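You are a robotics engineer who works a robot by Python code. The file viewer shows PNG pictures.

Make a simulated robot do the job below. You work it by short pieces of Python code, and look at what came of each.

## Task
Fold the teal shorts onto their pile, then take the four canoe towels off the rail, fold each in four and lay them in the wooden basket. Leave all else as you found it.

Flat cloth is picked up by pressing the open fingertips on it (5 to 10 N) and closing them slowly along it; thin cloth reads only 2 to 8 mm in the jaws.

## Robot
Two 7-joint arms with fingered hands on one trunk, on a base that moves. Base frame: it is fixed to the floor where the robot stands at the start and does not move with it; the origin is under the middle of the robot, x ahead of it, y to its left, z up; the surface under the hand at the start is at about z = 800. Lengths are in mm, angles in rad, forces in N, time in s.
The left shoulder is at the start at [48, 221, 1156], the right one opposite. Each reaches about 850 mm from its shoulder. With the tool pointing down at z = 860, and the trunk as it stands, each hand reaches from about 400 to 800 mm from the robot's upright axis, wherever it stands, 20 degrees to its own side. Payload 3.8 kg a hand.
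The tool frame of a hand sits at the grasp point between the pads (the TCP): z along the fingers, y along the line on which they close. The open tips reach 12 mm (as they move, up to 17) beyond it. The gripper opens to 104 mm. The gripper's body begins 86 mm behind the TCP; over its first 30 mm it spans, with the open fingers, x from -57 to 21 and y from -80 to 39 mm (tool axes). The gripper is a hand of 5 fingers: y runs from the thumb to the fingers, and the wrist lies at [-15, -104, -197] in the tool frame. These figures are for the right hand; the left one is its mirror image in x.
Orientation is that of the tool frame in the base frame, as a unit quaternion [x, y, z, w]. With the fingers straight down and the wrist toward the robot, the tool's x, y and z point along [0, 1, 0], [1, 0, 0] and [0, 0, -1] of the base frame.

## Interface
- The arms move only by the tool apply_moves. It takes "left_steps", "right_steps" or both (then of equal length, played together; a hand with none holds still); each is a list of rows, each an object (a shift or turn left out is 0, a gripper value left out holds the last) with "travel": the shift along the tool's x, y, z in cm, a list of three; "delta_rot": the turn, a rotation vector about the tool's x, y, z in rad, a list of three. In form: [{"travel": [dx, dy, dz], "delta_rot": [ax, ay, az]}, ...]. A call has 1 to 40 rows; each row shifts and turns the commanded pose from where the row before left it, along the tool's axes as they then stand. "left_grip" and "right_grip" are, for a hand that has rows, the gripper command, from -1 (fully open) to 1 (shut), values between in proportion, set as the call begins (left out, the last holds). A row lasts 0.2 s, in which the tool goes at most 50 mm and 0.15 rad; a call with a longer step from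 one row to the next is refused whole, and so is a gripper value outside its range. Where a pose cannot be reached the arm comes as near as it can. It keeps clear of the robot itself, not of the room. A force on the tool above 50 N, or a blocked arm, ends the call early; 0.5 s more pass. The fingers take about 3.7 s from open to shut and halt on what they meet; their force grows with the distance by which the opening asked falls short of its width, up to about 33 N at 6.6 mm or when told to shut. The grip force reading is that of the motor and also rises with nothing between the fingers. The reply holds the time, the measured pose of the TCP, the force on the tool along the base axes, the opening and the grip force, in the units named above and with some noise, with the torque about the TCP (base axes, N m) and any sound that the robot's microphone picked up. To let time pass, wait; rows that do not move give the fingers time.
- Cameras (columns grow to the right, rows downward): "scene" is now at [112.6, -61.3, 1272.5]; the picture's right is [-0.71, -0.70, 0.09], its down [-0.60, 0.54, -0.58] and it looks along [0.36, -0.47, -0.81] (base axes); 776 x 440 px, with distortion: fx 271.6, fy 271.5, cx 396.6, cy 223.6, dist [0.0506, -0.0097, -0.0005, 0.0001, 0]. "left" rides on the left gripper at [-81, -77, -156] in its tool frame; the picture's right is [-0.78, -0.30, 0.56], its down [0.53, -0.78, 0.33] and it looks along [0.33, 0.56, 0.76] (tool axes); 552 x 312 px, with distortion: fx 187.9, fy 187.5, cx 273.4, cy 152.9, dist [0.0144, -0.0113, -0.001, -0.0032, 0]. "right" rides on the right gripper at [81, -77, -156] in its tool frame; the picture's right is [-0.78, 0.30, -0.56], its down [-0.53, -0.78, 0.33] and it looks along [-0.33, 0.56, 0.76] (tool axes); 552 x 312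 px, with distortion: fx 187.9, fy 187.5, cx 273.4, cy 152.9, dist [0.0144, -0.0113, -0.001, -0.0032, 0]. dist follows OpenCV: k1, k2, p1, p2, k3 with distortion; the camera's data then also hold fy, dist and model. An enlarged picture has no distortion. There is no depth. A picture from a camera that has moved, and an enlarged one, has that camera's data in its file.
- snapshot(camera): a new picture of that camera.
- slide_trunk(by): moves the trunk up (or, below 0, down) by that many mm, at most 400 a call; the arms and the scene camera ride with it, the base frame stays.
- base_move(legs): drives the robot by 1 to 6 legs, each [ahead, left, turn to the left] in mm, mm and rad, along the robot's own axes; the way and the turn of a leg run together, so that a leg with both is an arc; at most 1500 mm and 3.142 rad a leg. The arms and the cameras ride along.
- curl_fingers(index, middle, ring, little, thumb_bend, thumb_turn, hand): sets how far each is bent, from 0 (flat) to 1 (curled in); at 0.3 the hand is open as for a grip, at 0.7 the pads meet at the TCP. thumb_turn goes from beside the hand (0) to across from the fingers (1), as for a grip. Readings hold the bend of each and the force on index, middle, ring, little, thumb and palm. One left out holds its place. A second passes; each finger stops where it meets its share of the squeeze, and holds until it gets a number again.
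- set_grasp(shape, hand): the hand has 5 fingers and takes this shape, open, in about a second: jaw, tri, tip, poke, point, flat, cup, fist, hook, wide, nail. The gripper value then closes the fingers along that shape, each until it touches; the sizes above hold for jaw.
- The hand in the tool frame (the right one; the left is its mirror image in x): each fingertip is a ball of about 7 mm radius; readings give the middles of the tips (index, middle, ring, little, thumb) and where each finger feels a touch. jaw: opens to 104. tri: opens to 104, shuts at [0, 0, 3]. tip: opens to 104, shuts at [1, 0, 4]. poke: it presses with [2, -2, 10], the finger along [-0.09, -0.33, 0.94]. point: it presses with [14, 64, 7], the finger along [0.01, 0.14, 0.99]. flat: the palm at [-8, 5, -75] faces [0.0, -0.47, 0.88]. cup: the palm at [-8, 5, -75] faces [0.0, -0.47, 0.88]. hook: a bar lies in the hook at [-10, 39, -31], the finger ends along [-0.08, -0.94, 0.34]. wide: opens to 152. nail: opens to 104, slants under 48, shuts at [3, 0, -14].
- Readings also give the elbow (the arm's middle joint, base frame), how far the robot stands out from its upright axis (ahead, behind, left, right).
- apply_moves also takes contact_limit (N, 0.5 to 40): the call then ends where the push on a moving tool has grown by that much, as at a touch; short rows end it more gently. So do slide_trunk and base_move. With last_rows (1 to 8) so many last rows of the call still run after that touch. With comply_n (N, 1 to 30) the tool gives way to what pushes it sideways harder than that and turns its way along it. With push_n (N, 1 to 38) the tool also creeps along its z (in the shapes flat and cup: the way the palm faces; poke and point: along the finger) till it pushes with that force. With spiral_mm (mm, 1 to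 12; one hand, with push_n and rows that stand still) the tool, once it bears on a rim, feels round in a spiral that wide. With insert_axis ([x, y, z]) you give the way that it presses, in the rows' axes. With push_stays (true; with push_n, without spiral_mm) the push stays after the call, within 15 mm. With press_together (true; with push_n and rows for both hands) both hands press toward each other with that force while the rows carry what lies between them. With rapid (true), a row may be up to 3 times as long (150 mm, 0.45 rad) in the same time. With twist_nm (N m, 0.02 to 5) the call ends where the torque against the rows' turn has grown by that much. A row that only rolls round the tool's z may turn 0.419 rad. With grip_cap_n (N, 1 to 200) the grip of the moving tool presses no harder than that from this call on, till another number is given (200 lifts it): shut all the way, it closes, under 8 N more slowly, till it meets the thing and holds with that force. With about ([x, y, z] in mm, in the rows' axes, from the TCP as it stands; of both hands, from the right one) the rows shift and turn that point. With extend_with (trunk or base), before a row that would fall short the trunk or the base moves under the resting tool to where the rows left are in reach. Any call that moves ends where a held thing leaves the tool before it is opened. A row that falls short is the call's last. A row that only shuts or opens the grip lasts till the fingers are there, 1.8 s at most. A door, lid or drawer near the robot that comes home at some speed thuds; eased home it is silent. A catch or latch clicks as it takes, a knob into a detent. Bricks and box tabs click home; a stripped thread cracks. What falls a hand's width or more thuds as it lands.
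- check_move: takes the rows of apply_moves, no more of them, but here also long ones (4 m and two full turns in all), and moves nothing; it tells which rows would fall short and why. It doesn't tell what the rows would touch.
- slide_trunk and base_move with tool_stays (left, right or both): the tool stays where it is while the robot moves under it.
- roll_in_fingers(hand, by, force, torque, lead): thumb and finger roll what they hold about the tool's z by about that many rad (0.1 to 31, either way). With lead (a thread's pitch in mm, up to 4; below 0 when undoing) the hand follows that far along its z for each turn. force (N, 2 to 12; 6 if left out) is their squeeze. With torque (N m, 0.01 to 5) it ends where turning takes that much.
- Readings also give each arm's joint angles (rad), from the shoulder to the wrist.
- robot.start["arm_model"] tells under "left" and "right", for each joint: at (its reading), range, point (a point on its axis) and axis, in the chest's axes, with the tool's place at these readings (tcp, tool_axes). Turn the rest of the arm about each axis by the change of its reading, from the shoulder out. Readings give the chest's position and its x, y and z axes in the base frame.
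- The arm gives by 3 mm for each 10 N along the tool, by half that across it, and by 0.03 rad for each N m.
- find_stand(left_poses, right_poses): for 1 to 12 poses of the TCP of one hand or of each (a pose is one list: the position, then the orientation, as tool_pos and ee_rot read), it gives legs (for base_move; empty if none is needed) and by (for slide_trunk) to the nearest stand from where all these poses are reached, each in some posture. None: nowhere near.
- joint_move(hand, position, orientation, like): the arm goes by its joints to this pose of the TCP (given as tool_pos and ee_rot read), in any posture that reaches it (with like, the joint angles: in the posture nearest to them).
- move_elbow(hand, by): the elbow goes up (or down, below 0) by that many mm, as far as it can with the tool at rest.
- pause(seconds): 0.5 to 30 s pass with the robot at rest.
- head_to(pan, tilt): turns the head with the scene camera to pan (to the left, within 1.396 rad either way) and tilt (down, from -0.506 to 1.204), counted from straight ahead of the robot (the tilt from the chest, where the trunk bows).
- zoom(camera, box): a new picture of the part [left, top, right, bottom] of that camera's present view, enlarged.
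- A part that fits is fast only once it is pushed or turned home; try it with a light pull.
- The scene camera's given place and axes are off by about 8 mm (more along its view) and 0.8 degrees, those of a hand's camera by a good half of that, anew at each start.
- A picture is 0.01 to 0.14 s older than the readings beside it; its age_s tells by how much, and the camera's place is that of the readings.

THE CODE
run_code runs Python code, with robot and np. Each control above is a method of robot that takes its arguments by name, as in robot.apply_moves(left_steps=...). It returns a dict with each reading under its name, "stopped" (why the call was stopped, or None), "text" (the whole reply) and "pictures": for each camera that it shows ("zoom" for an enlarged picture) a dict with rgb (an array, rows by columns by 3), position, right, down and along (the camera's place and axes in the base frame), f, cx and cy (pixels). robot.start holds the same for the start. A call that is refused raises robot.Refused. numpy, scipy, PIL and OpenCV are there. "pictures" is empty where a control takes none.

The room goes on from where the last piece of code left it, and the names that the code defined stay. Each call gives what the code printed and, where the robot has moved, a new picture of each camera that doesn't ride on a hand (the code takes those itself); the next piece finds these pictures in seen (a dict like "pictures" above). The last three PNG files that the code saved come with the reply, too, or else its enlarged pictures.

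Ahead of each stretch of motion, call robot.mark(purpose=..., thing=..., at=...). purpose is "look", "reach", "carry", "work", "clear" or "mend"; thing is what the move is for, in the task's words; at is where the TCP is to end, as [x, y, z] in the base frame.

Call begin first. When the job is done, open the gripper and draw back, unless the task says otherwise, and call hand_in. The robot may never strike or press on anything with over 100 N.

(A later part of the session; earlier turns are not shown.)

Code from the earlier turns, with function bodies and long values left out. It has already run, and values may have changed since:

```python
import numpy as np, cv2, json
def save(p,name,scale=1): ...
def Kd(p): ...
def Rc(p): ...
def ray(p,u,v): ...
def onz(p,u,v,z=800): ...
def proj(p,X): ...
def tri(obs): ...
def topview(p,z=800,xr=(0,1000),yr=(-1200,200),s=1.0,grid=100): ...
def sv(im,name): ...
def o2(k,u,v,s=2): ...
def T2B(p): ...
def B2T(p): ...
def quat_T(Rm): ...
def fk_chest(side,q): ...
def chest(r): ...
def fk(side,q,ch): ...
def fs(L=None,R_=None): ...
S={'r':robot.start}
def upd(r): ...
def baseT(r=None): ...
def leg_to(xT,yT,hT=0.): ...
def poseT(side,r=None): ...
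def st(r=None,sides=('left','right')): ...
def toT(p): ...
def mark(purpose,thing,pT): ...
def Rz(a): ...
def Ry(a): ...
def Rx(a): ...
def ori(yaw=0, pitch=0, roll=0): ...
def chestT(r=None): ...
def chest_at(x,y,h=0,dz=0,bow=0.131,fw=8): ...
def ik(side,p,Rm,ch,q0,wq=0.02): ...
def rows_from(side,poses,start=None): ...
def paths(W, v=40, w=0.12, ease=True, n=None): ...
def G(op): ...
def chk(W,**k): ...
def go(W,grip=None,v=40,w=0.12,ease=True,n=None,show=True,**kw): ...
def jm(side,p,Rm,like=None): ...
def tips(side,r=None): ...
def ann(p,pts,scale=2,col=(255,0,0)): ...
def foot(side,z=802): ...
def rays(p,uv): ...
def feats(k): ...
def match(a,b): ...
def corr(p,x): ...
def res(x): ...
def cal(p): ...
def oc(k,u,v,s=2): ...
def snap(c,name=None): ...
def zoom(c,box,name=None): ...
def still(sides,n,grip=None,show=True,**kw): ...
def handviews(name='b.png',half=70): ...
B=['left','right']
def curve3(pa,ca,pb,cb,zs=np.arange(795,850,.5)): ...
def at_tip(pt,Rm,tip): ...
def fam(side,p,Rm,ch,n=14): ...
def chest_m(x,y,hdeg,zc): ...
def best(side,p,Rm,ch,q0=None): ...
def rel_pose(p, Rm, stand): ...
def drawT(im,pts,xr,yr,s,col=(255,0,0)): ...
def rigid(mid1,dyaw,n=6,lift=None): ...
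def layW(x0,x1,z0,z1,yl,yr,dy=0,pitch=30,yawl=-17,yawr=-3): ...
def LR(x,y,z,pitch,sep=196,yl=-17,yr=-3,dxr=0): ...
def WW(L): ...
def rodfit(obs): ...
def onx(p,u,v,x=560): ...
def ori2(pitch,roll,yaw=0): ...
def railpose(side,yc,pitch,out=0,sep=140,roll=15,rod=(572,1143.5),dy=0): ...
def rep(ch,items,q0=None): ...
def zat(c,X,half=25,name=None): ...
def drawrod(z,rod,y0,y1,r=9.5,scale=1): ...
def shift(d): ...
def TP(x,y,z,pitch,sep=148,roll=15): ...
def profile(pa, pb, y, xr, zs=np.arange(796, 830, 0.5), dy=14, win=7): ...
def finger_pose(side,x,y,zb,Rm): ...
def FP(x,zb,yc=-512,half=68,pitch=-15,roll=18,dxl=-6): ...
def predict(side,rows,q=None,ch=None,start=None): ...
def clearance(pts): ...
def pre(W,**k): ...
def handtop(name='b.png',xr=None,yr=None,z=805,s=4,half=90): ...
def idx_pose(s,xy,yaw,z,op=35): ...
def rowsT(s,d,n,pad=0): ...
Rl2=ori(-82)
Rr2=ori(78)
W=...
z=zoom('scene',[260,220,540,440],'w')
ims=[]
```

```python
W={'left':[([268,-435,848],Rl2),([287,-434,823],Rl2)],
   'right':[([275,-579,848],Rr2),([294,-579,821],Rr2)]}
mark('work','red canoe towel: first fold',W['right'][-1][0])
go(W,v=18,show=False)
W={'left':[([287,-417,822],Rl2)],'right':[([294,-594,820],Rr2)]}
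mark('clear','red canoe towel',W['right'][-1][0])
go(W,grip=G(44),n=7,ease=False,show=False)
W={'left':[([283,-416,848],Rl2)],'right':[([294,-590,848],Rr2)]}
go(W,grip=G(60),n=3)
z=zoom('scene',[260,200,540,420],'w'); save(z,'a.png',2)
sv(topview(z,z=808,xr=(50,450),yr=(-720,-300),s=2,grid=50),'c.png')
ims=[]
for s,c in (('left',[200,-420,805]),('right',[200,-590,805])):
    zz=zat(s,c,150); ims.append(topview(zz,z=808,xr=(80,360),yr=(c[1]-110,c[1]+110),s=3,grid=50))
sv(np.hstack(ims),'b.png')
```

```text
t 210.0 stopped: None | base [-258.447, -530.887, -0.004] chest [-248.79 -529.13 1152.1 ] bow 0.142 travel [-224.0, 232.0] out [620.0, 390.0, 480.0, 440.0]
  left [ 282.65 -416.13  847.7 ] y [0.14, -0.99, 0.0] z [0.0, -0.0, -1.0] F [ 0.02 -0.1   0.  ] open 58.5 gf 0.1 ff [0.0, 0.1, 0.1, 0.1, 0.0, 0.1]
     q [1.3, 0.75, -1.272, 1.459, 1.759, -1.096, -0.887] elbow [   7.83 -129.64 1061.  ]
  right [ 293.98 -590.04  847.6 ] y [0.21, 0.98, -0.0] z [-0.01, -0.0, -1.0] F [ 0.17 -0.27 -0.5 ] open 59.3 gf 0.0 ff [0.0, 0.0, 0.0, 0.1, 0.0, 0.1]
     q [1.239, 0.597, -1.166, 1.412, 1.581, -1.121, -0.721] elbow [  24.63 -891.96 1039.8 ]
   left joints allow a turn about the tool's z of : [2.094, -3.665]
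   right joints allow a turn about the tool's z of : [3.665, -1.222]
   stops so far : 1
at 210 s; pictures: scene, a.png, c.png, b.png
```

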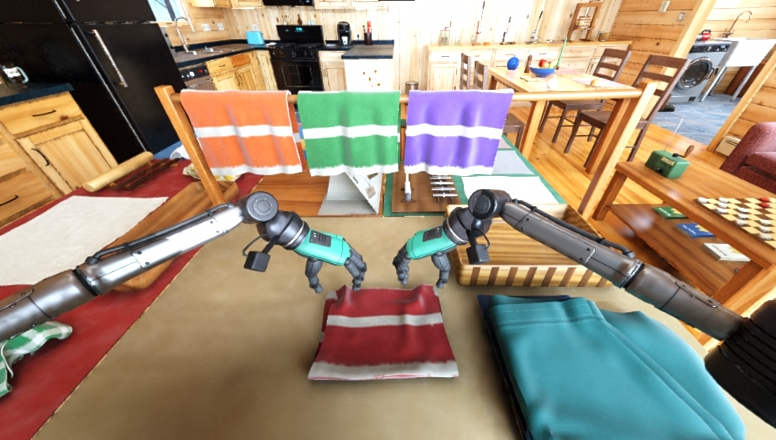

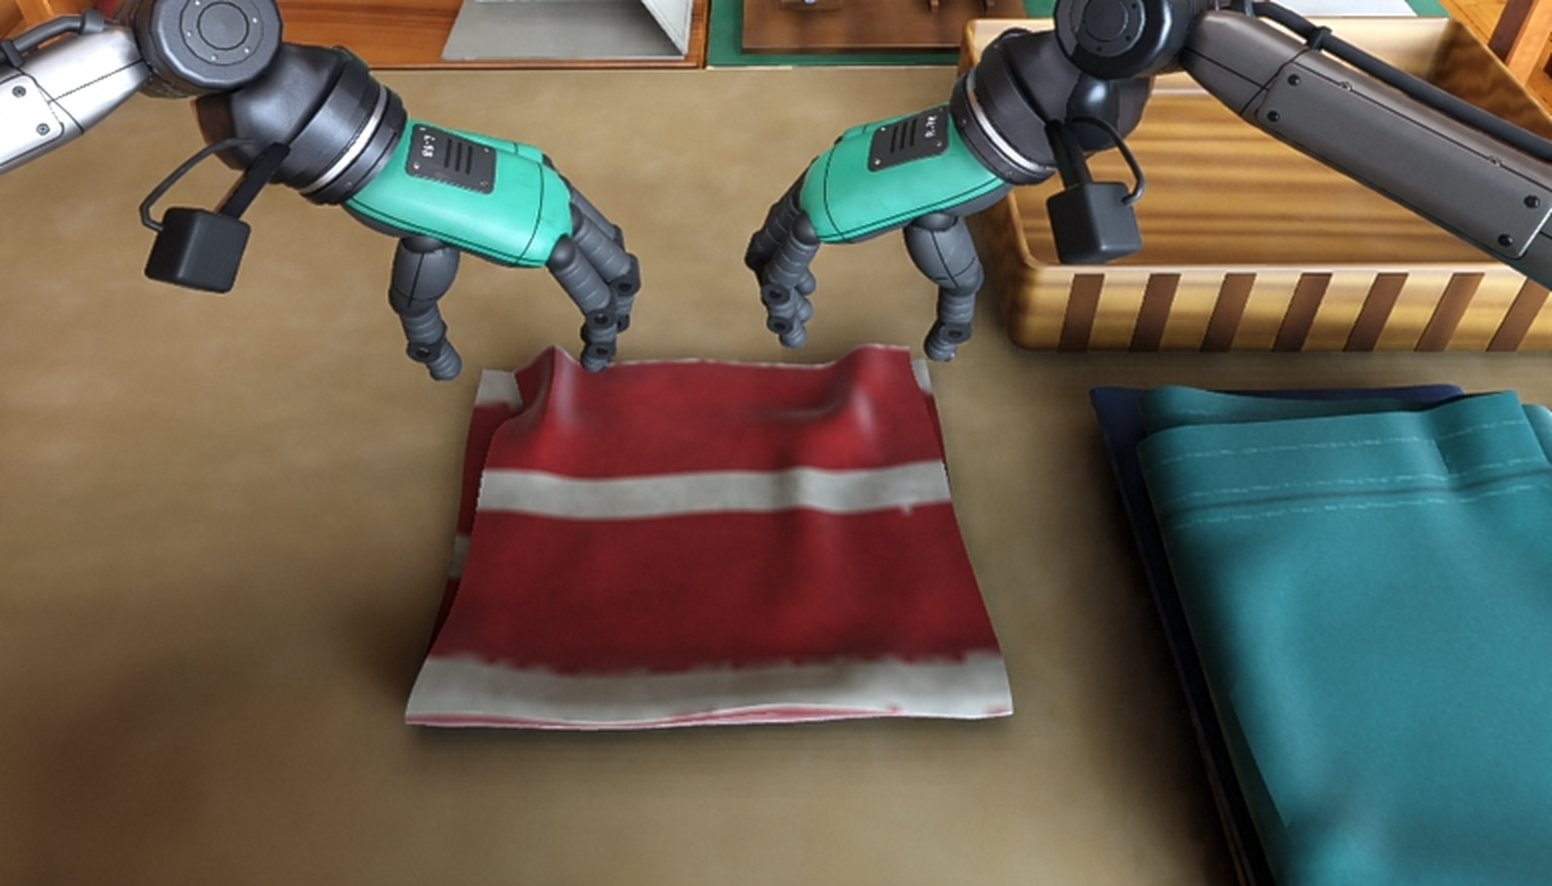

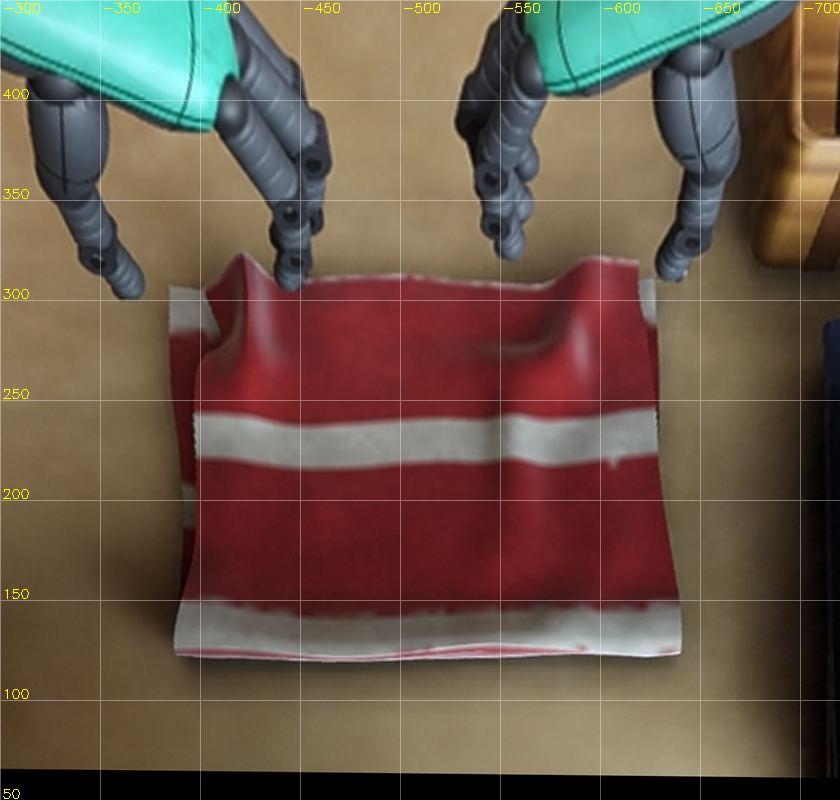

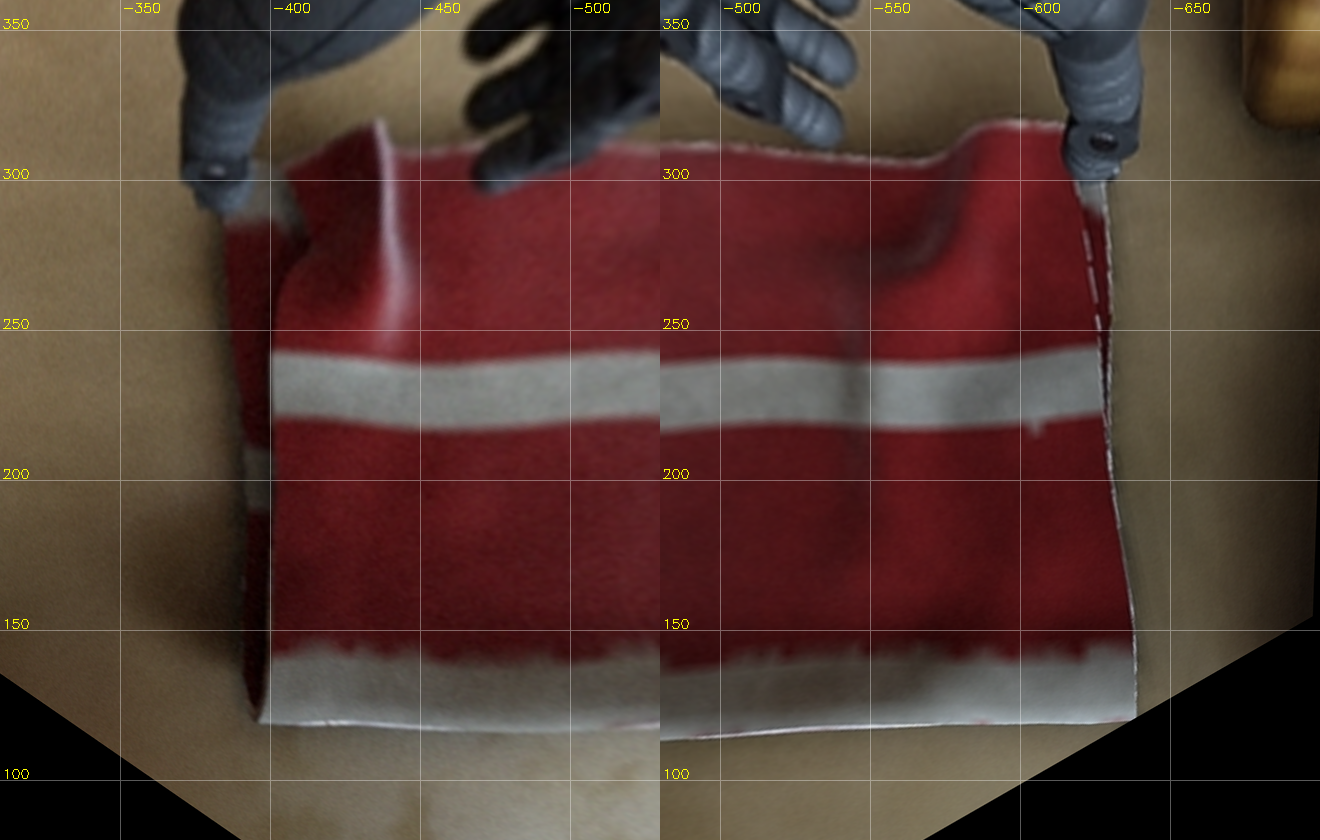

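```python
def AP(xn,xf,y,z,pitch,yl=-90,yr=90,dyf=0,roll=0):
    return ([xn,y,z],Rx(roll)@ori(yl,pitch)),([xf,y+dyf,z],Rx(roll)@ori(yr,pitch))
qL=np.array(S['r']['left_joint angles']); qR=np.array(S['r']['right_joint angles'])
def rep2(ch,pr):
    o=[]
    for s,(p,Rm),q0 in (('left',pr[0],qL),('right',pr[1],qR)):
        q,e,m,pts=best(s,np.array(p,float),Rm,ch,q0); o.append('%s e%.0f m%.2f q4 %.2f el%s'%(s[0],e,m,q[3],pts[3].round(0)))
    return ' | '.join(o)
for stand in [(-255,-800,0),(-255,-820,8),(-255,-850,15),(-245,-780,0)]:
  for zc in (1152,1080):
    ch=chest_m(*stand,zc); print(stand,zc)
    for y,z in ((-975,930),(-865,835),(-735,930),(-845,835)):
        for pt in (20,):
            print('   ',y,z,pt,rep2(ch,AP(375,500,y,z,pt)))
```

```text
(-255, -800, 0) 1152
    -975 930 20 l e0 m0.27 q4 0.70 el[  79. -647. 1122.] | r e31 m0.16 q4 0.19 el[   87. -1047.  1134.]
    -865 835 20 l e0 m0.60 q4 1.02 el[  69. -550. 1045.] | r e42 m0.16 q4 0.19 el[  82. -997. 1091.]
    -735 930 20 l e0 m0.90 q4 1.30 el[  49. -451. 1074.] | r e54 m0.16 q4 0.19 el[  77. -941. 1132.]
    -845 835 20 l e0 m0.65 q4 1.07 el[  65. -535. 1040.] | r e44 m0.16 q4 0.19 el[  81. -988. 1091.]
(-255, -800, 0) 1080
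    -975 930 20 l e0 m0.34 q4 0.88 el[ 105. -625. 1082.] | r e12 m0.16 q4 0.19 el[  107. -1048.  1094.]
    -865 835 20 l e0 m0.68 q4 1.24 el[  94. -524.  997.] | r e12 m0.16 q4 0.19 el[ 107. -997. 1049.]
    -735 930 20 l e0 m0.84 q4 1.41 el[  70. -435. 1039.] | r e35 m0.16 q4 0.19 el[  97. -940. 1092.]
    -845 835 20 l e0 m0.74 q4 1.28 el[  90. -509.  993.] | r e14 m0.16 q4 0.19 el[ 106. -988. 1049.]
(-255, -820, 8) 1152
    -975 930 20 l e5 m0.03 q4 0.43 el[  41. -690. 1133.] | r e1 m0.18 q4 0.22 el[  117. -1057.  1132.]
    -865 835 20 l e0 m0.39 q4 0.80 el[  45. -586. 1062.] | r e13 m0.16 q4 0.19 el[  112. -1003.  1090.]
    -735 930 20 l e0 m0.73 q4 1.10 el[  29. -486. 1080.] | r e28 m0.16 q4 0.19 el[ 105. -945. 1133.]
    -845 835 20 l e0 m0.45 q4 0.85 el[  42. -569. 1057.] | r e16 m0.16 q4 0.19 el[ 111. -994. 1090.]
(-255, -820, 8) 1080
    -975 930 20 l e0 m0.12 q4 0.63 el[  68. -662. 1091.] | r e0 m0.64 q4 0.67 el[  125. -1117.  1059.]
    -865 835 20 l e0 m0.50 q4 1.06 el[  69. -550. 1012.] | r e0 m0.63 q4 0.66 el[  132. -1065.  1015.]
    -735 930 20 l e0 m0.80 q4 1.23 el[  48. -465. 1042.] | r e9 m0.16 q4 0.19 el[ 125. -941. 1094.]
    -845 835 20 l e0 m0.55 q4 1.10 el[  65. -535. 1007.] | r e0 m0.59 q4 0.63 el[  133. -1051.  1019.]
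(-255, -850, 15) 1152
    -975 930 20 l e23 m0.03 q4 0.54 el[  23. -685. 1131.] | r e0 m0.73 q4 0.77 el[  124. -1141.  1092.]
    -865 835 20 l e0 m0.20 q4 0.54 el[  21. -637. 1076.] | r e0 m0.50 q4 0.53 el[  131. -1058.  1062.]
    -735 930 20 l e0 m0.56 q4 0.88 el[   9. -530. 1093.] | r e10 m0.16 q4 0.19 el[ 127. -953. 1134.]
    -845 835 20 l e0 m0.27 q4 0.61 el[  20. -617. 1071.] | r e0 m0.44 q4 0.47 el[  132. -1039.  1065.]
(-255, -850, 15) 1080
    -975 930 20 l e10 m0.03 q4 0.58 el[  42. -680. 1097.] | r e0 m0.69 q4 0.94 el[  137. -1164.  1046.]
    -865 835 20 l e0 m0.36 q4 0.89 el[  44. -584. 1024.] | r e0 m0.88 q4 0.91 el[  148. -1106.   999.]
    -735 930 20 l e0 m0.63 q4 1.04 el[  26. -504. 1050.] | r e0 m0.50 q4 0.53 el[ 159. -993. 1072.]
    -845 835 20 l e0 m0.41 q4 0.93 el[  41. -569. 1019.] | r e0 m0.85 q4 0.88 el[  151. -1093.  1000.]
(-245, -780, 0) 1152
    -975 930 20 l e0 m0.22 q4 0.69 el[  86. -640. 1124.] | r e23 m0.16 q4 0.19 el[   96. -1036.  1134.]
    -865 835 20 l e0 m0.57 q4 1.04 el[  80. -538. 1047.] | r e31 m0.16 q4 0.19 el[  93. -986. 1090.]
    -735 930 20 l e0 m0.92 q4 1.35 el[  61. -435. 1074.] | r e39 m0.16 q4 0.19 el[  89. -929. 1133.]
    -845 835 20 l e0 m0.63 q4 1.09 el[  76. -521. 1041.] | r e32 m0.16 q4 0.19 el[  92. -977. 1090.]
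(-245, -780, 0) 1080
    -975 930 20 l e0 m0.30 q4 0.87 el[ 113. -618. 1086.] | r e5 m0.16 q4 0.20 el[  116. -1038.  1094.]
    -865 835 20 l e0 m0.66 q4 1.25 el[ 106. -513.  999.] | r e1 m0.18 q4 0.22 el[ 118. -990. 1047.]
    -735 930 20 l e0 m0.85 q4 1.45 el[  82. -420. 1037.] | r e20 m0.16 q4 0.19 el[ 109. -927. 1093.]
    -845 835 20 l e0 m0.71 q4 1.30 el[ 102. -497.  994.] | r e2 m0.17 q4 0.20 el[ 117. -978. 1049.]
at 210 s; pictures: none, as the robot has not moved
```

```python
def AP(xn,xf,y,z,pn,pf=None,yl=-90,yr=90,dyf=0,roll=0):
    pf=pn if pf is None else pf
    return ([xn,y,z],Rx(roll)@ori(yl,pn)),([xf,y+dyf,z],Rx(roll)@ori(yr,pf))
for stand,ys in [((-252,-830,6),((-975,930),(-865,835))),((-252,-800,5),((-975,930),(-865,835))),((-240,-720,6),((-735,930),(-845,835))),((-240,-660,5),((-735,930),(-845,835)))]:
  for zc in (1152,):
    ch=chest_m(*stand,zc); print(stand,zc)
    for y,z in ys:
        for pn,pf,yl,yr in ((25,25,-90,90),(25,30,-90,90),(22,25,-80,78),(20,20,-80,70)):
            print('   ',y,z,(pn,pf,yl,yr),rep2(ch,AP(376,498,y,z,pn,pf,yl,yr)))
```

```text
(-252, -830, 6) 1152
    -975 930 (25, 25, -90, 90) l e0 m0.25 q4 0.79 el[  64. -648. 1119.] | r e0 m0.58 q4 0.61 el[  101. -1115.  1096.]
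    -975 930 (25, 30, -90, 90) l e0 m0.25 q4 0.79 el[  64. -648. 1119.] | r e0 m0.77 q4 0.81 el[   90. -1139.  1078.]
    -975 930 (22, 25, -80, 78) l e0 m0.28 q4 0.86 el[  65. -638. 1116.] | r e0 m0.81 q4 0.85 el[   87. -1145.  1074.]
    -975 930 (20, 20, -80, 70) l e0 m0.26 q4 0.80 el[  64. -646. 1119.] | r e0 m0.79 q4 0.83 el[   89. -1143.  1079.]
    -865 835 (25, 25, -90, 90) l e0 m0.55 q4 1.04 el[  46. -560. 1044.] | r e2 m0.17 q4 0.20 el[  106. -1011.  1086.]
    -865 835 (25, 30, -90, 90) l e0 m0.55 q4 1.04 el[  46. -560. 1044.] | r e0 m0.55 q4 0.58 el[   98. -1061.  1053.]
    -865 835 (22, 25, -80, 78) l e0 m0.58 q4 1.08 el[  43. -553. 1040.] | r e0 m0.60 q4 0.64 el[   96. -1068.  1047.]
    -865 835 (20, 20, -80, 70) l e0 m0.56 q4 1.04 el[  46. -559. 1044.] | r e0 m0.58 q4 0.61 el[   98. -1065.  1051.]
(-252, -800, 5) 1152
    -975 930 (25, 25, -90, 90) l e0 m0.16 q4 0.67 el[  61. -650. 1124.] | r e0 m0.47 q4 0.50 el[   99. -1085.  1104.]
    -975 930 (25, 30, -90, 90) l e0 m0.16 q4 0.67 el[  61. -650. 1124.] | r e0 m0.70 q4 0.74 el[   86. -1113.  1081.]
    -975 930 (22, 25, -80, 78) l e0 m0.20 q4 0.75 el[  64. -639. 1121.] | r e0 m0.75 q4 0.78 el[   83. -1118.  1074.]
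    -975 930 (20, 20, -80, 70) l e0 m0.17 q4 0.68 el[  62. -648. 1123.] | r e0 m0.73 q4 0.76 el[   84. -1117.  1081.]
    -865 835 (25, 25, -90, 90) l e0 m0.50 q4 1.00 el[  55. -550. 1050.] | r e3 m0.16 q4 0.20 el[ 104. -995. 1087.]
    -865 835 (25, 30, -90, 90) l e0 m0.50 q4 1.00 el[  55. -550. 1050.] | r e0 m0.53 q4 0.57 el[   93. -1042.  1051.]
    -865 835 (22, 25, -80, 78) l e0 m0.53 q4 1.04 el[  52. -543. 1045.] | r e0 m0.59 q4 0.62 el[   91. -1051.  1047.]
    -865 835 (20, 20, -80, 70) l e0 m0.51 q4 1.00 el[  54. -549. 1049.] | r e0 m0.57 q4 0.60 el[   93. -1048.  1051.]
(-240, -720, 6) 1152
    -735 930 (25, 25, -90, 90) l e0 m0.67 q4 1.25 el[  61. -414. 1078.] | r e0 m0.65 q4 0.69 el[ 121. -956. 1095.]
    -735 930 (25, 30, -90, 90) l e0 m0.67 q4 1.25 el[  61. -414. 1078.] | r e0 m0.74 q4 0.86 el[ 115. -979. 1081.]
    -735 930 (22, 25, -80, 78) l e0 m0.69 q4 1.29 el[  58. -409. 1074.] | r e0 m0.77 q4 0.90 el[ 114. -985. 1079.]
    -735 930 (20, 20, -80, 70) l e0 m0.68 q4 1.26 el[  60. -413. 1078.] | r e0 m0.75 q4 0.88 el[ 115. -981. 1079.]
    -845 835 (25, 25, -90, 90) l e0 m0.32 q4 0.86 el[  67. -518. 1063.] | r e0 m0.58 q4 0.62 el[ 103. -995. 1050.]
    -845 835 (25, 30, -90, 90) l e0 m0.32 q4 0.86 el[  67. -518. 1063.] | r e0 m0.76 q4 0.79 el[   91. -1017.  1034.]
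    -845 835 (22, 25, -80, 78) l e0 m0.35 q4 0.92 el[  67. -510. 1059.] | r e0 m0.79 q4 0.83 el[   88. -1022.  1030.]
    -845 835 (20, 20, -80, 70) l e0 m0.33 q4 0.87 el[  67. -516. 1063.] | r e0 m0.78 q4 0.82 el[   90. -1021.  1034.]
(-240, -660, 5) 1152
    -735 930 (25, 25, -90, 90) l e0 m0.55 q4 1.15 el[  76. -396. 1092.] | r e0 m0.69 q4 0.72 el[ 113. -932. 1096.]
    -735 930 (25, 30, -90, 90) l e0 m0.55 q4 1.15 el[  76. -396. 1092.] | r e0 m0.83 q4 0.89 el[ 104. -951. 1077.]
    -735 930 (22, 25, -80, 78) l e0 m0.57 q4 1.20 el[  75. -390. 1088.] | r e0 m0.86 q4 0.92 el[ 102. -958. 1077.]
    -735 930 (20, 20, -80, 70) l e0 m0.55 q4 1.16 el[  76. -394. 1092.] | r e0 m0.85 q4 0.91 el[ 104. -956. 1082.]
    -845 835 (25, 25, -90, 90) l e0 m0.09 q4 0.56 el[  59. -530. 1076.] | r e0 m0.44 q4 0.47 el[ 101. -943. 1060.]
    -845 835 (25, 30, -90, 90) l e0 m0.09 q4 0.56 el[  59. -530. 1076.] | r e0 m0.67 q4 0.70 el[  85. -971. 1039.]
    -845 835 (22, 25, -80, 78) l e0 m0.14 q4 0.65 el[  62. -517. 1072.] | r e0 m0.71 q4 0.74 el[  81. -975. 1032.]
    -845 835 (20, 20, -80, 70) l e0 m0.10 q4 0.58 el[  60. -527. 1075.] | r e0 m0.69 q4 0.73 el[  83. -974. 1037.]
at 210 s; pictures: none, as the robot has not moved
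```

```python
RN=ori(-85,5)@Rx(-1); RF=ori(88,6)@Rx(-1)
W={'left':[([195,-440,856],RN),([153,-515,842],RN),([152,-521,824],RN)],
   'right':[([290,-575,854],RF),([278,-520,842],RF),([277,-515.5,824],RF)]}
pre(W); chk(W)
mark('reach','red canoe towel: centre line',W['right'][-1][0])
go(W,grip=G(60),v=34,show=False)
still(B,7,push_n=8,grip_cap_n=20)
print(tips('left').round(0),tips('right').round(0))
z=zoom('scene',[260,200,540,420],'w'); save(z,'a.png',2)
```

```text
left end elbow [  -9. -120. 1043.] min room 173 min margin 0.49
right end elbow [  35. -857. 1024.] min room 91 min margin 0.87
6 rows: every row is in reach
left fingertips at the last pose, as now bent (base frame): [[333.0, -591.0, 821.0], [350.0, -593.0, 822.0], [366.0, -596.0, 827.0], [380.0, -600.0, 841.0], [350.0, -518.0, 821.0]]
right fingertips at the last pose, as now bent (base frame): [[471.0, -541.0, 821.0], [487.0, -546.0, 823.0], [503.0, -550.0, 829.0], [517.0, -551.0, 842.0], [457.0, -615.0, 821.0]]
t 213.8 stopped: None | base [-258.544, -530.909, -0.004] chest [-250.47 -529.43 1151.8 ] bow 0.140 travel [-224.0, 232.0] out [590.0, 390.0, 470.0, 400.0]
  left [ 152.18 -521.11  814.7 ] y [0.08, -1.0, 0.02] z [0.09, -0.01, -1.0] F [-1.09  0.26  6.8 ] open 59.7 gf 0.1 ff [0.0, 0.1, 0.0, 0.1, 0.1, 0.1]
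     q [1.192, 0.784, -1.403, 1.974, 1.332, -0.871, -0.417] elbow [  -9.27 -122.46 1038.  ]
  right [ 277.95 -514.3   814.9 ] y [0.03, 1.0, 0.02] z [0.11, 0.02, -0.99] F [-0.46 -1.55  8.  ] open 61.9 gf 0.0 ff [0.0, 0.0, 0.0, 0.0, 0.0, 0.0]
     q [1.201, 0.457, -1.234, 1.398, 1.496, -1.011, -0.826] elbow [  34.94 -853.59 1021.1 ]
   left_mean force : [-0.46, 0.34, 4.16]
   right_mean force : [-0.34, -0.82, 4.08]
   left joints allow a turn about the tool's z of : [1.745, -1.92]
   right joints allow a turn about the tool's z of : [1.571, -1.222]
   stops so far : 1
[[ 149. -558.  812.]
 [ 166. -557.  813.]
 [ 183. -555.  817.]
 [ 197. -557.  831.]
 [ 149. -483.  811.]] [[ 274. -477.  811.]
 [ 290. -478.  813.]
 [ 307. -478.  818.]
 [ 320. -476.  833.]
 [ 277. -554.  811.]]
at 214 s; pictures: scene, a.png
```

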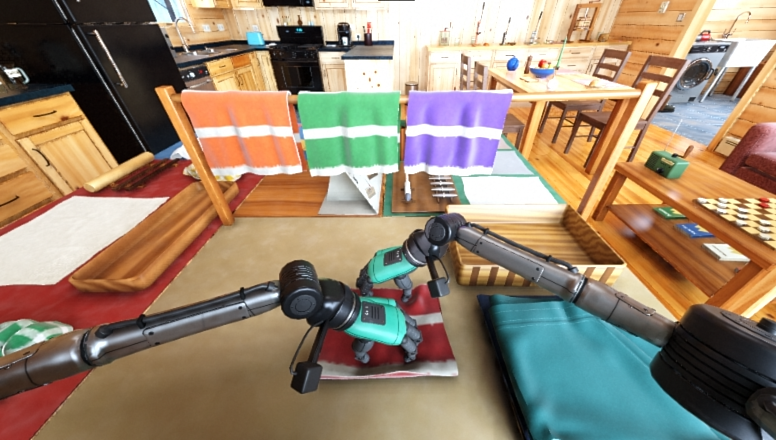

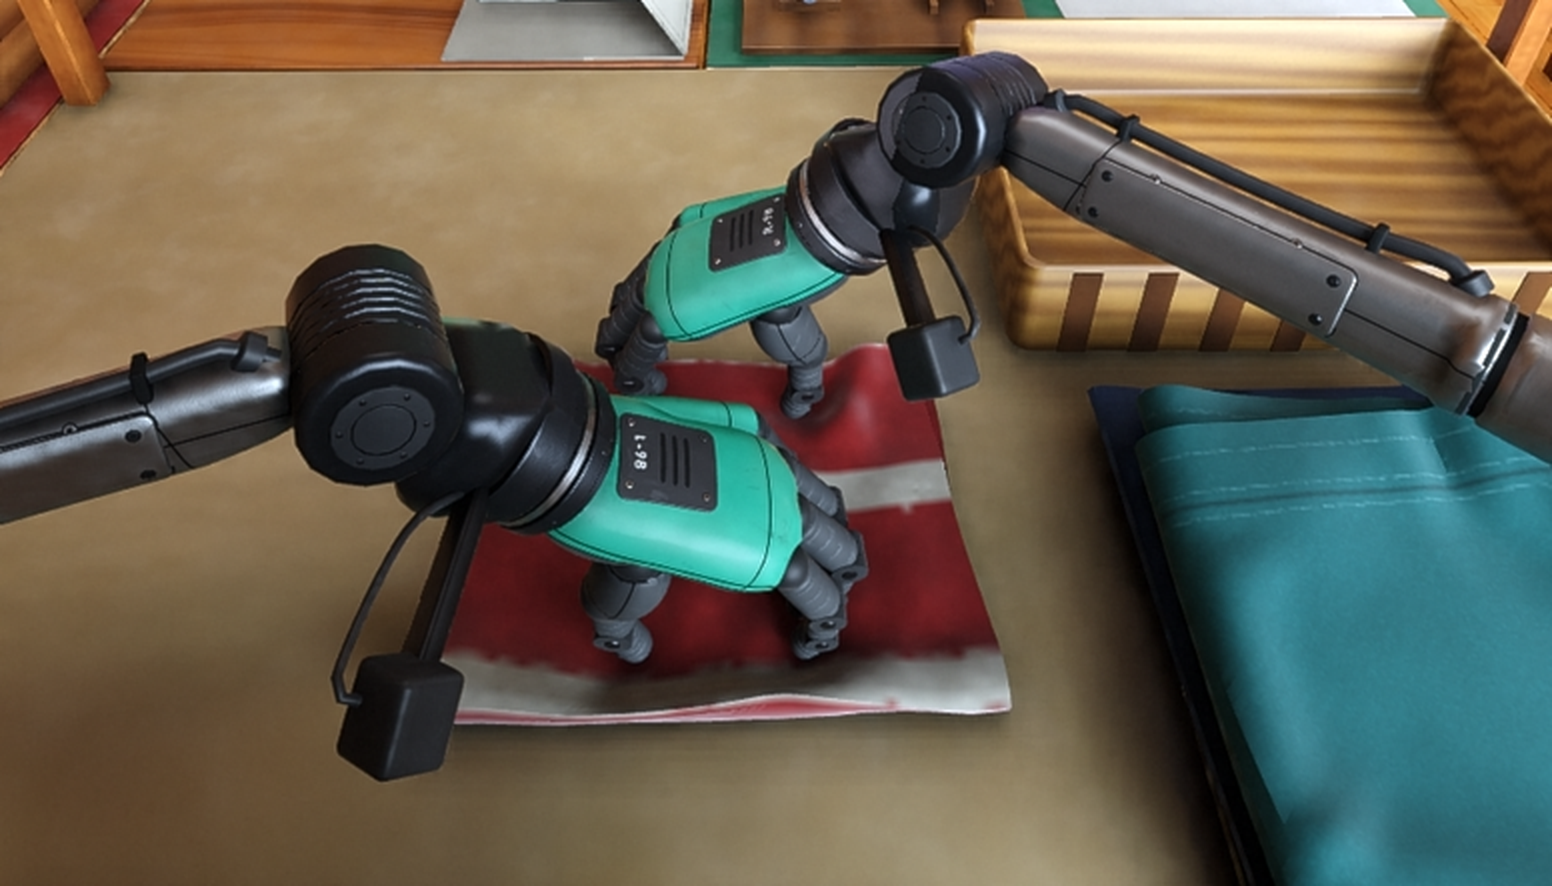

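```python
still(B,13,grip=1.0,push_n=8)
print(np.array(S['r']['left_fingertips'])[[0,1,4]],np.array(S['r']['right_fingertips'])[[0,1,4]])
pl,_=poseT('left'); pr,_=poseT('right')
W=WW([((pl+[0,0,45],RN),(pr+[0,0,45],RF)),(([175,-521,950],ori(-85,10)),([300,-515,950],ori(86,11))),(([250,-545,1015],ori(-88,16)),([375,-552,1015],ori(78,18)))])
mark('work','red canoe towel: cross fold',W['right'][-1][0])
go(W,v=32)
z=zoom('scene',[260,130,540,350],'w'); save(z,'a.png',2)
handviews('b.png',half=130)
```

```text
t 219.5 stopped: None | base [-258.544, -530.909, -0.004] chest [-250.37 -529.4  1151.7 ] bow 0.140 travel [-224.0, 232.0] out [600.0, 390.0, 470.0, 400.0]
  left [ 152.3 -521.6  815.3] y [0.08, -1.0, 0.02] z [0.09, -0.02, -1.0] F [ 0.14 -0.17  7.9 ] open 0.0 gf 19.6 ff [0.1, 0.1, 0.1, 0.1, 0.1, 0.0]
     q [1.192, 0.782, -1.401, 1.974, 1.33, -0.871, -0.417] elbow [  -9.29 -122.36 1036.9 ]
  right [ 277.11 -513.37  816.3 ] y [0.03, 1.0, 0.02] z [0.11, 0.02, -0.99] F [-1.36 -0.32  8.  ] open 0.0 gf 20.0 ff [0.0, 0.1, 0.0, 0.0, 0.0, 0.0]
     q [1.201, 0.459, -1.23, 1.403, 1.494, -1.011, -0.822] elbow [  34.39 -854.75 1021.  ]
   left_mean force : [0.81, -0.98, 8.15]
   right_mean force : [-1.53, 0.33, 8.13]
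   left joints allow a turn about the tool's z of : [1.745, -1.92]
   right joints allow a turn about the tool's z of : [1.571, -1.222]
   stops so far : 1
[[ -6.2   2.2   3.9]
 [ 13.1   0.9   4.8]
 [  3.6 -18.    2.8]] [[  6.6   1.8   3.1]
 [-13.    0.7   5.1]
 [  1.6 -18.5   3.9]]
t 221.9 stopped: None | base [-258.447, -530.887, -0.004] chest [-248.5  -529.07 1151.6 ] bow 0.143 travel [-224.0, 232.0] out [680.0, 390.0, 430.0, 410.0]
  left [ 252.35 -544.86 1010.7 ] y [0.03, -1.0, 0.01] z [0.27, 0.0, -0.96] F [ 1.73 -0.83 -0.2 ] open 0.0 gf 20.2 ff [0.0, 0.0, 0.1, 0.1, 0.0, 0.1]
     q [1.539, 0.585, -1.199, 1.749, 1.529, -1.168, -0.51] elbow [  47.17 -169.92 1112.  ]
  right [ 376.38 -552.93 1010.8 ] y [0.19, 0.98, 0.07] z [0.31, 0.0, -0.95] F [-1.57  0.56 -0.4 ] open 0.0 gf 20.4 ff [0.1, 0.1, 0.0, 0.0, 0.0, 0.0]
     q [1.501, 0.454, -1.084, 1.307, 1.47, -1.147, -0.723] elbow [  61.87 -854.57 1102.1 ]
   left joints allow a turn about the tool's z of : [1.745, -3.142]
   right joints allow a turn about the tool's z of : [1.222, -0.873]
   stops so far : 1
at 223 s; pictures: scene, a.png, b.png
```

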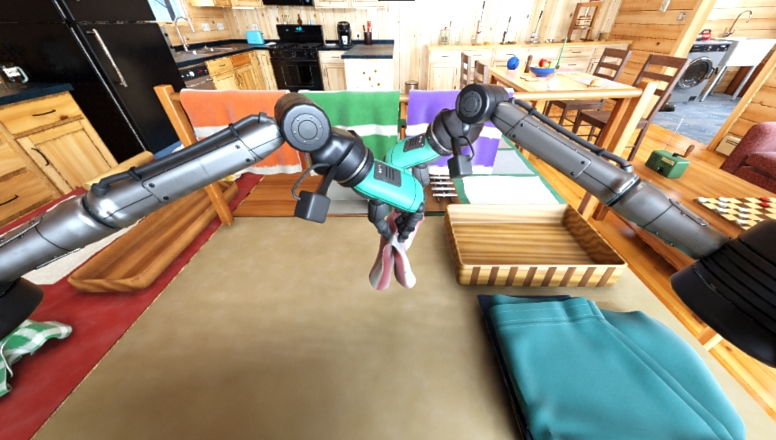

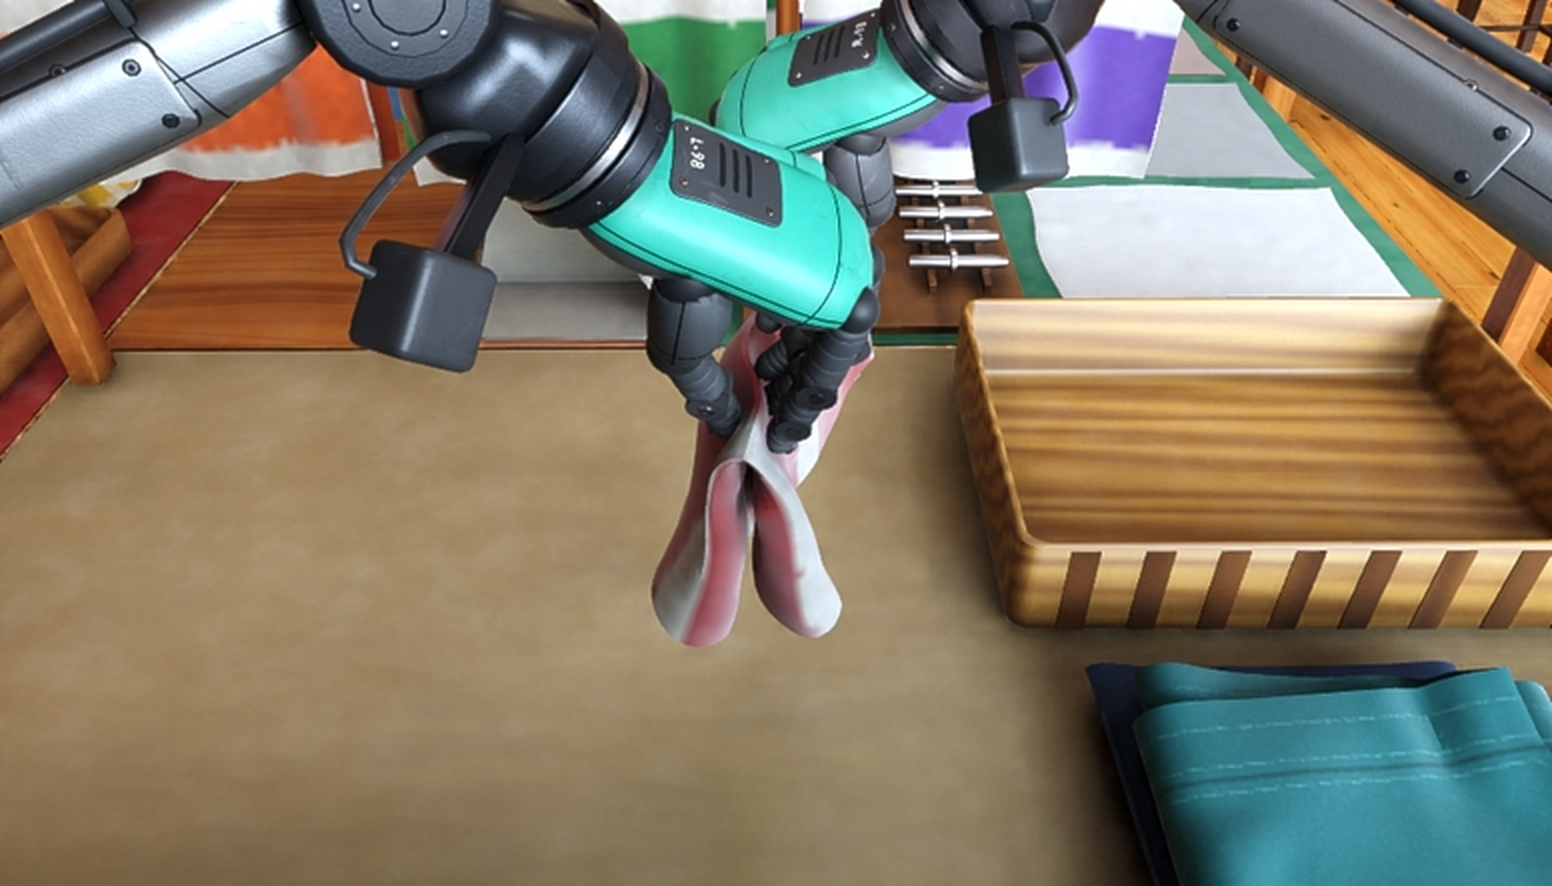

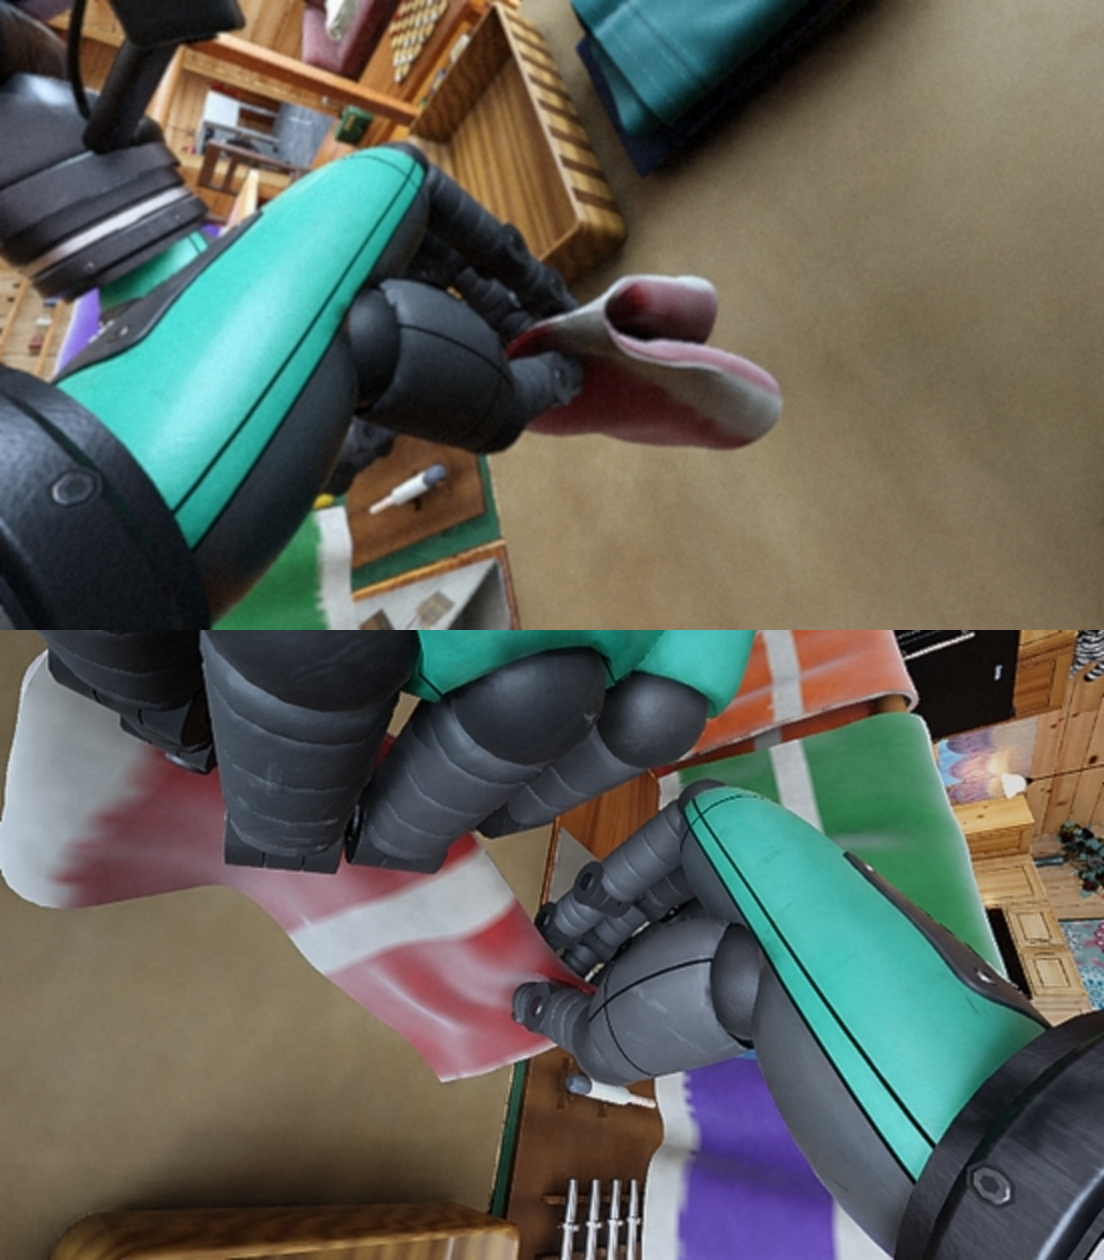

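```python
print(S['r']['time'],baseT(),poseT('left')[0],poseT('right')[0])
mark('carry','red canoe towel: to the wooden basket',[379,-775,1011])
upd(robot.base_move(legs=[leg_to(-257,-820,np.radians(6))])); st()
p=snap('scene','s'); 
sv(topview(p,z=865,xr=(200,650),yr=(-1150,-600),s=2,grid=50),'b.png')
z=zoom('scene',[300,130,620,350],'w'); save(z,'a.png',2)
```

```text
221.9 [-258.45 -530.89   -0.  ] [ 252.35 -544.86 1010.7 ] [ 376.38 -552.93 1010.8 ]
t 225.9 stopped: None | base [-258.658, -820.186, 0.104] chest [-256.08 -796.57 1154.  ] bow 0.136 travel [-224.0, 232.0] out [680.0, 390.0, 440.0, 390.0]
  left [ 251.48 -781.41 1011.2 ] y [0.13, -0.99, 0.01] z [0.27, 0.03, -0.96] F [ 1.4  -0.29 -0.8 ] open 0.0 gf 20.4 ff [0.1, 0.1, 0.0, 0.0, 0.0, 0.0]
     q [1.552, 0.518, -1.225, 1.695, 1.503, -1.171, -0.496] elbow [  22.92 -447.4  1113.1 ]
  right [ 376.53 -778.57 1011.6 ] y [0.09, 0.99, 0.07] z [0.31, 0.03, -0.95] F [-1.6   0.24 -0.2 ] open 0.0 gf 20.1 ff [0.0, 0.0, 0.0, 0.1, 0.1, 0.0]
     q [1.477, 0.487, -1.065, 1.295, 1.501, -1.14, -0.773] elbow [   91.54 -1120.62  1096.8 ]
   stops so far : 1
at 227 s; pictures: scene, b.png, a.png
```

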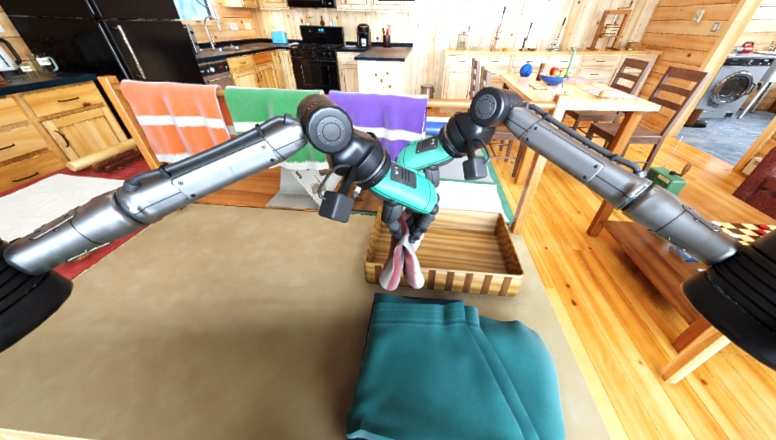

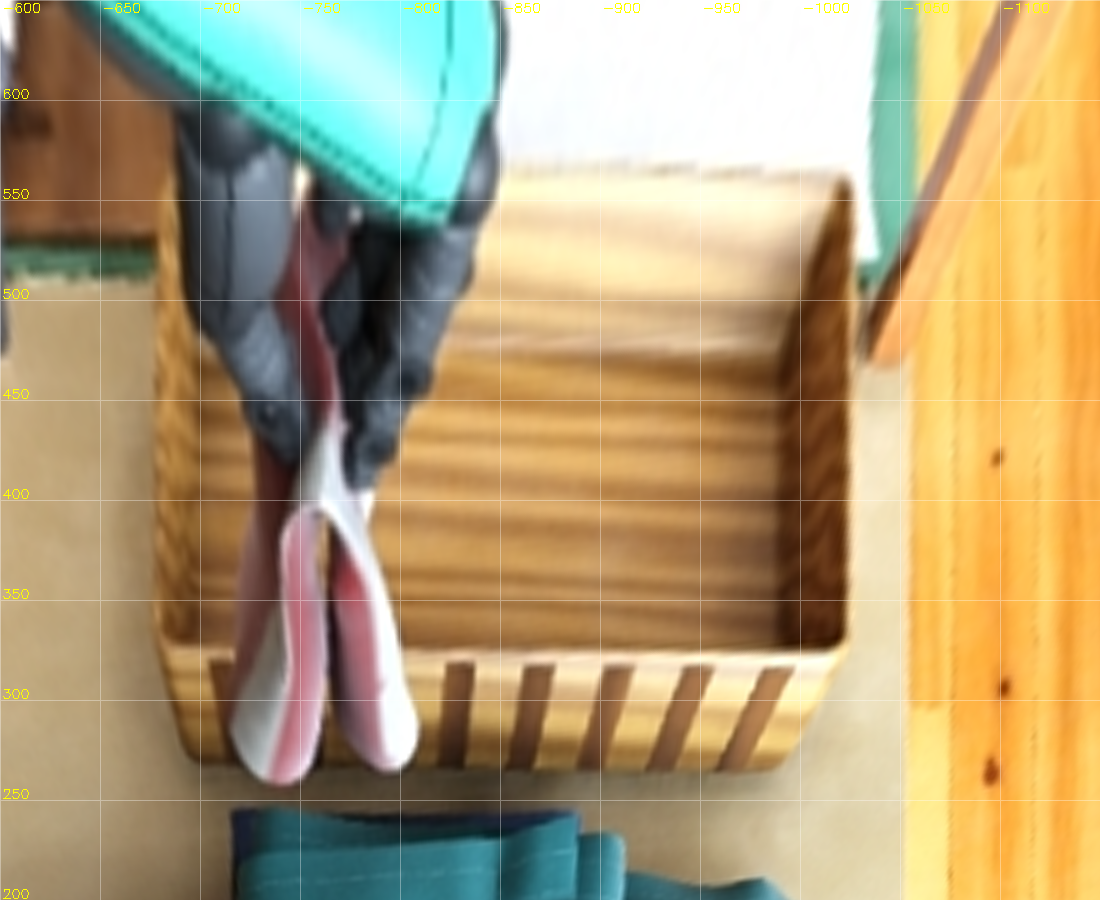

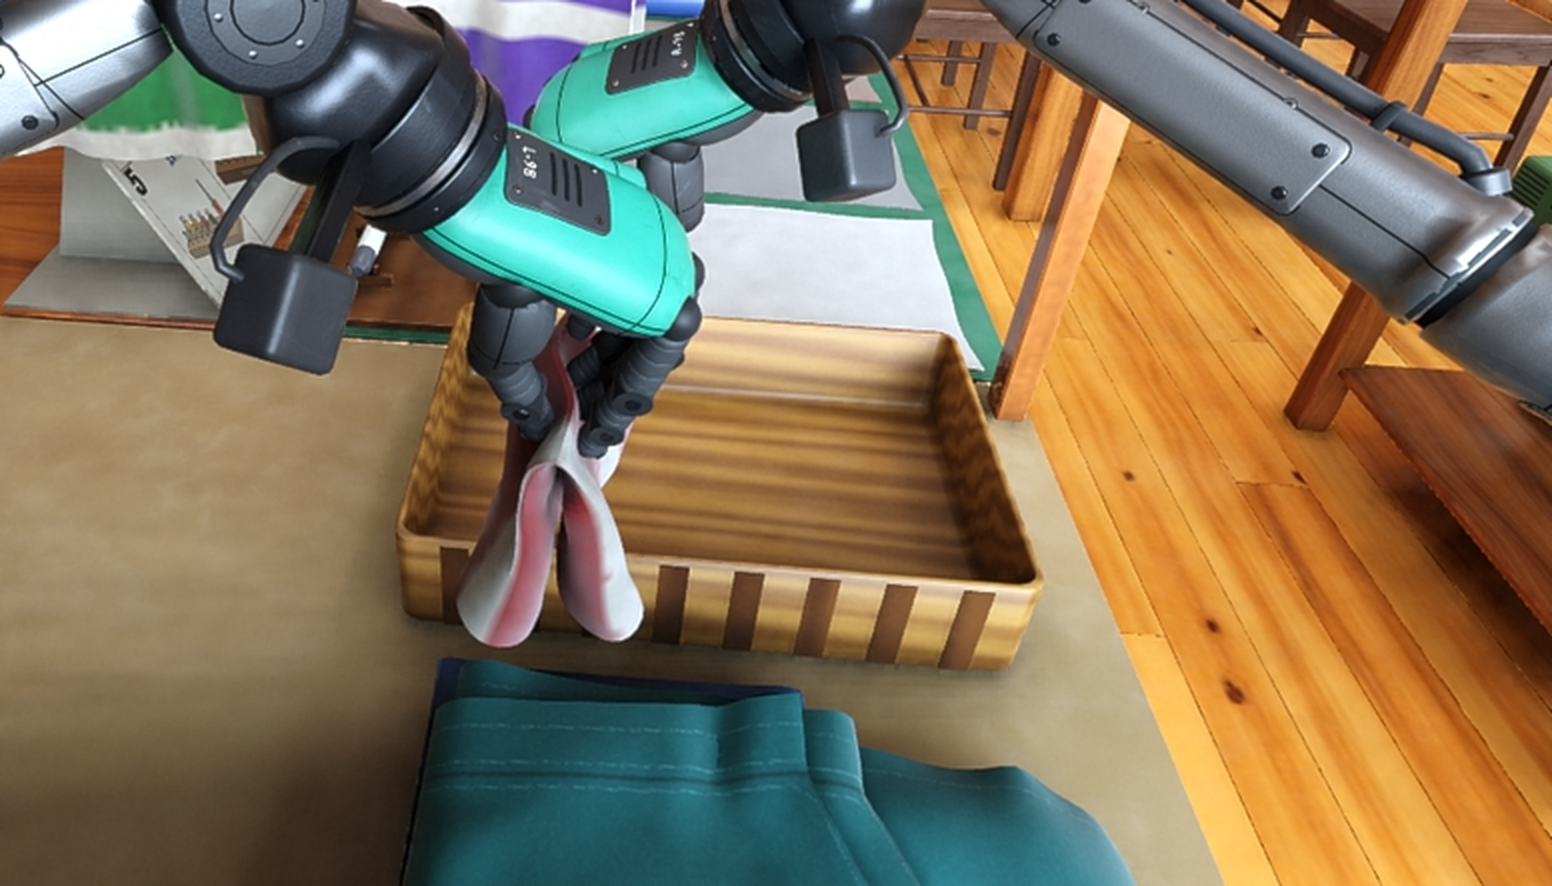

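```python
def AP2(xn,xf,y,z,pn=22,pf=26,roll=0,yl=-82,yr=84,dyf=0,dzf=0):
    Rl=Rx(roll)@ori(yl,pn); Rr=Rx(roll)@ori(yr,pf); o=np.array([0,-8.,0])
    return (np.array([xn,y,z])-Rl@o,Rl),(np.array([xf,y+dyf,z+dzf])-Rr@o,Rr)
L=[AP2(320,443,-870,1012,19,22,-6),AP2(377,500,-942,985,22,26,-16),AP2(378,501,-948,926,22,26,-22)]
W=WW(L); pre(W); chk(W)
W2=WW(L+[AP2(378,501,-915,900,22,26,-22),AP2(378,501,-875,840,22,26,-10)]); pre(W2); chk(W2)
```

```text
left end elbow [  37. -598. 1049.] min room 143 min margin 0.32
right end elbow [   96. -1039.  1125.] min room 188 min margin 0.47
8 rows: every row is in reach
left fingertips at the last pose, as now bent (base frame): [[462.0, -1037.0, 924.0], [480.0, -1036.0, 928.0], [494.0, -1034.0, 935.0], [504.0, -1027.0, 952.0], [472.0, -1017.0, 919.0]]
right fingertips at the last pose, as now bent (base frame): [[584.0, -1045.0, 915.0], [601.0, -1049.0, 923.0], [614.0, -1050.0, 934.0], [622.0, -1046.0, 950.0], [583.0, -1064.0, 925.0]]
left end elbow [  31. -567. 1030.] min room 93 min margin 0.32
right end elbow [  90. -956. 1108.] min room 120 min margin 0.00
11 rows: every row is in reach
left fingertips at the last pose, as now bent (base frame): [[478.0, -966.0, 836.0], [497.0, -965.0, 841.0], [510.0, -965.0, 849.0], [519.0, -961.0, 867.0], [489.0, -945.0, 835.0]]
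right fingertips at the last pose, as now bent (base frame): [[602.0, -972.0, 831.0], [618.0, -977.0, 838.0], [630.0, -981.0, 849.0], [637.0, -980.0, 867.0], [600.0, -993.0, 837.0]]
at 228 s; pictures: scene
```

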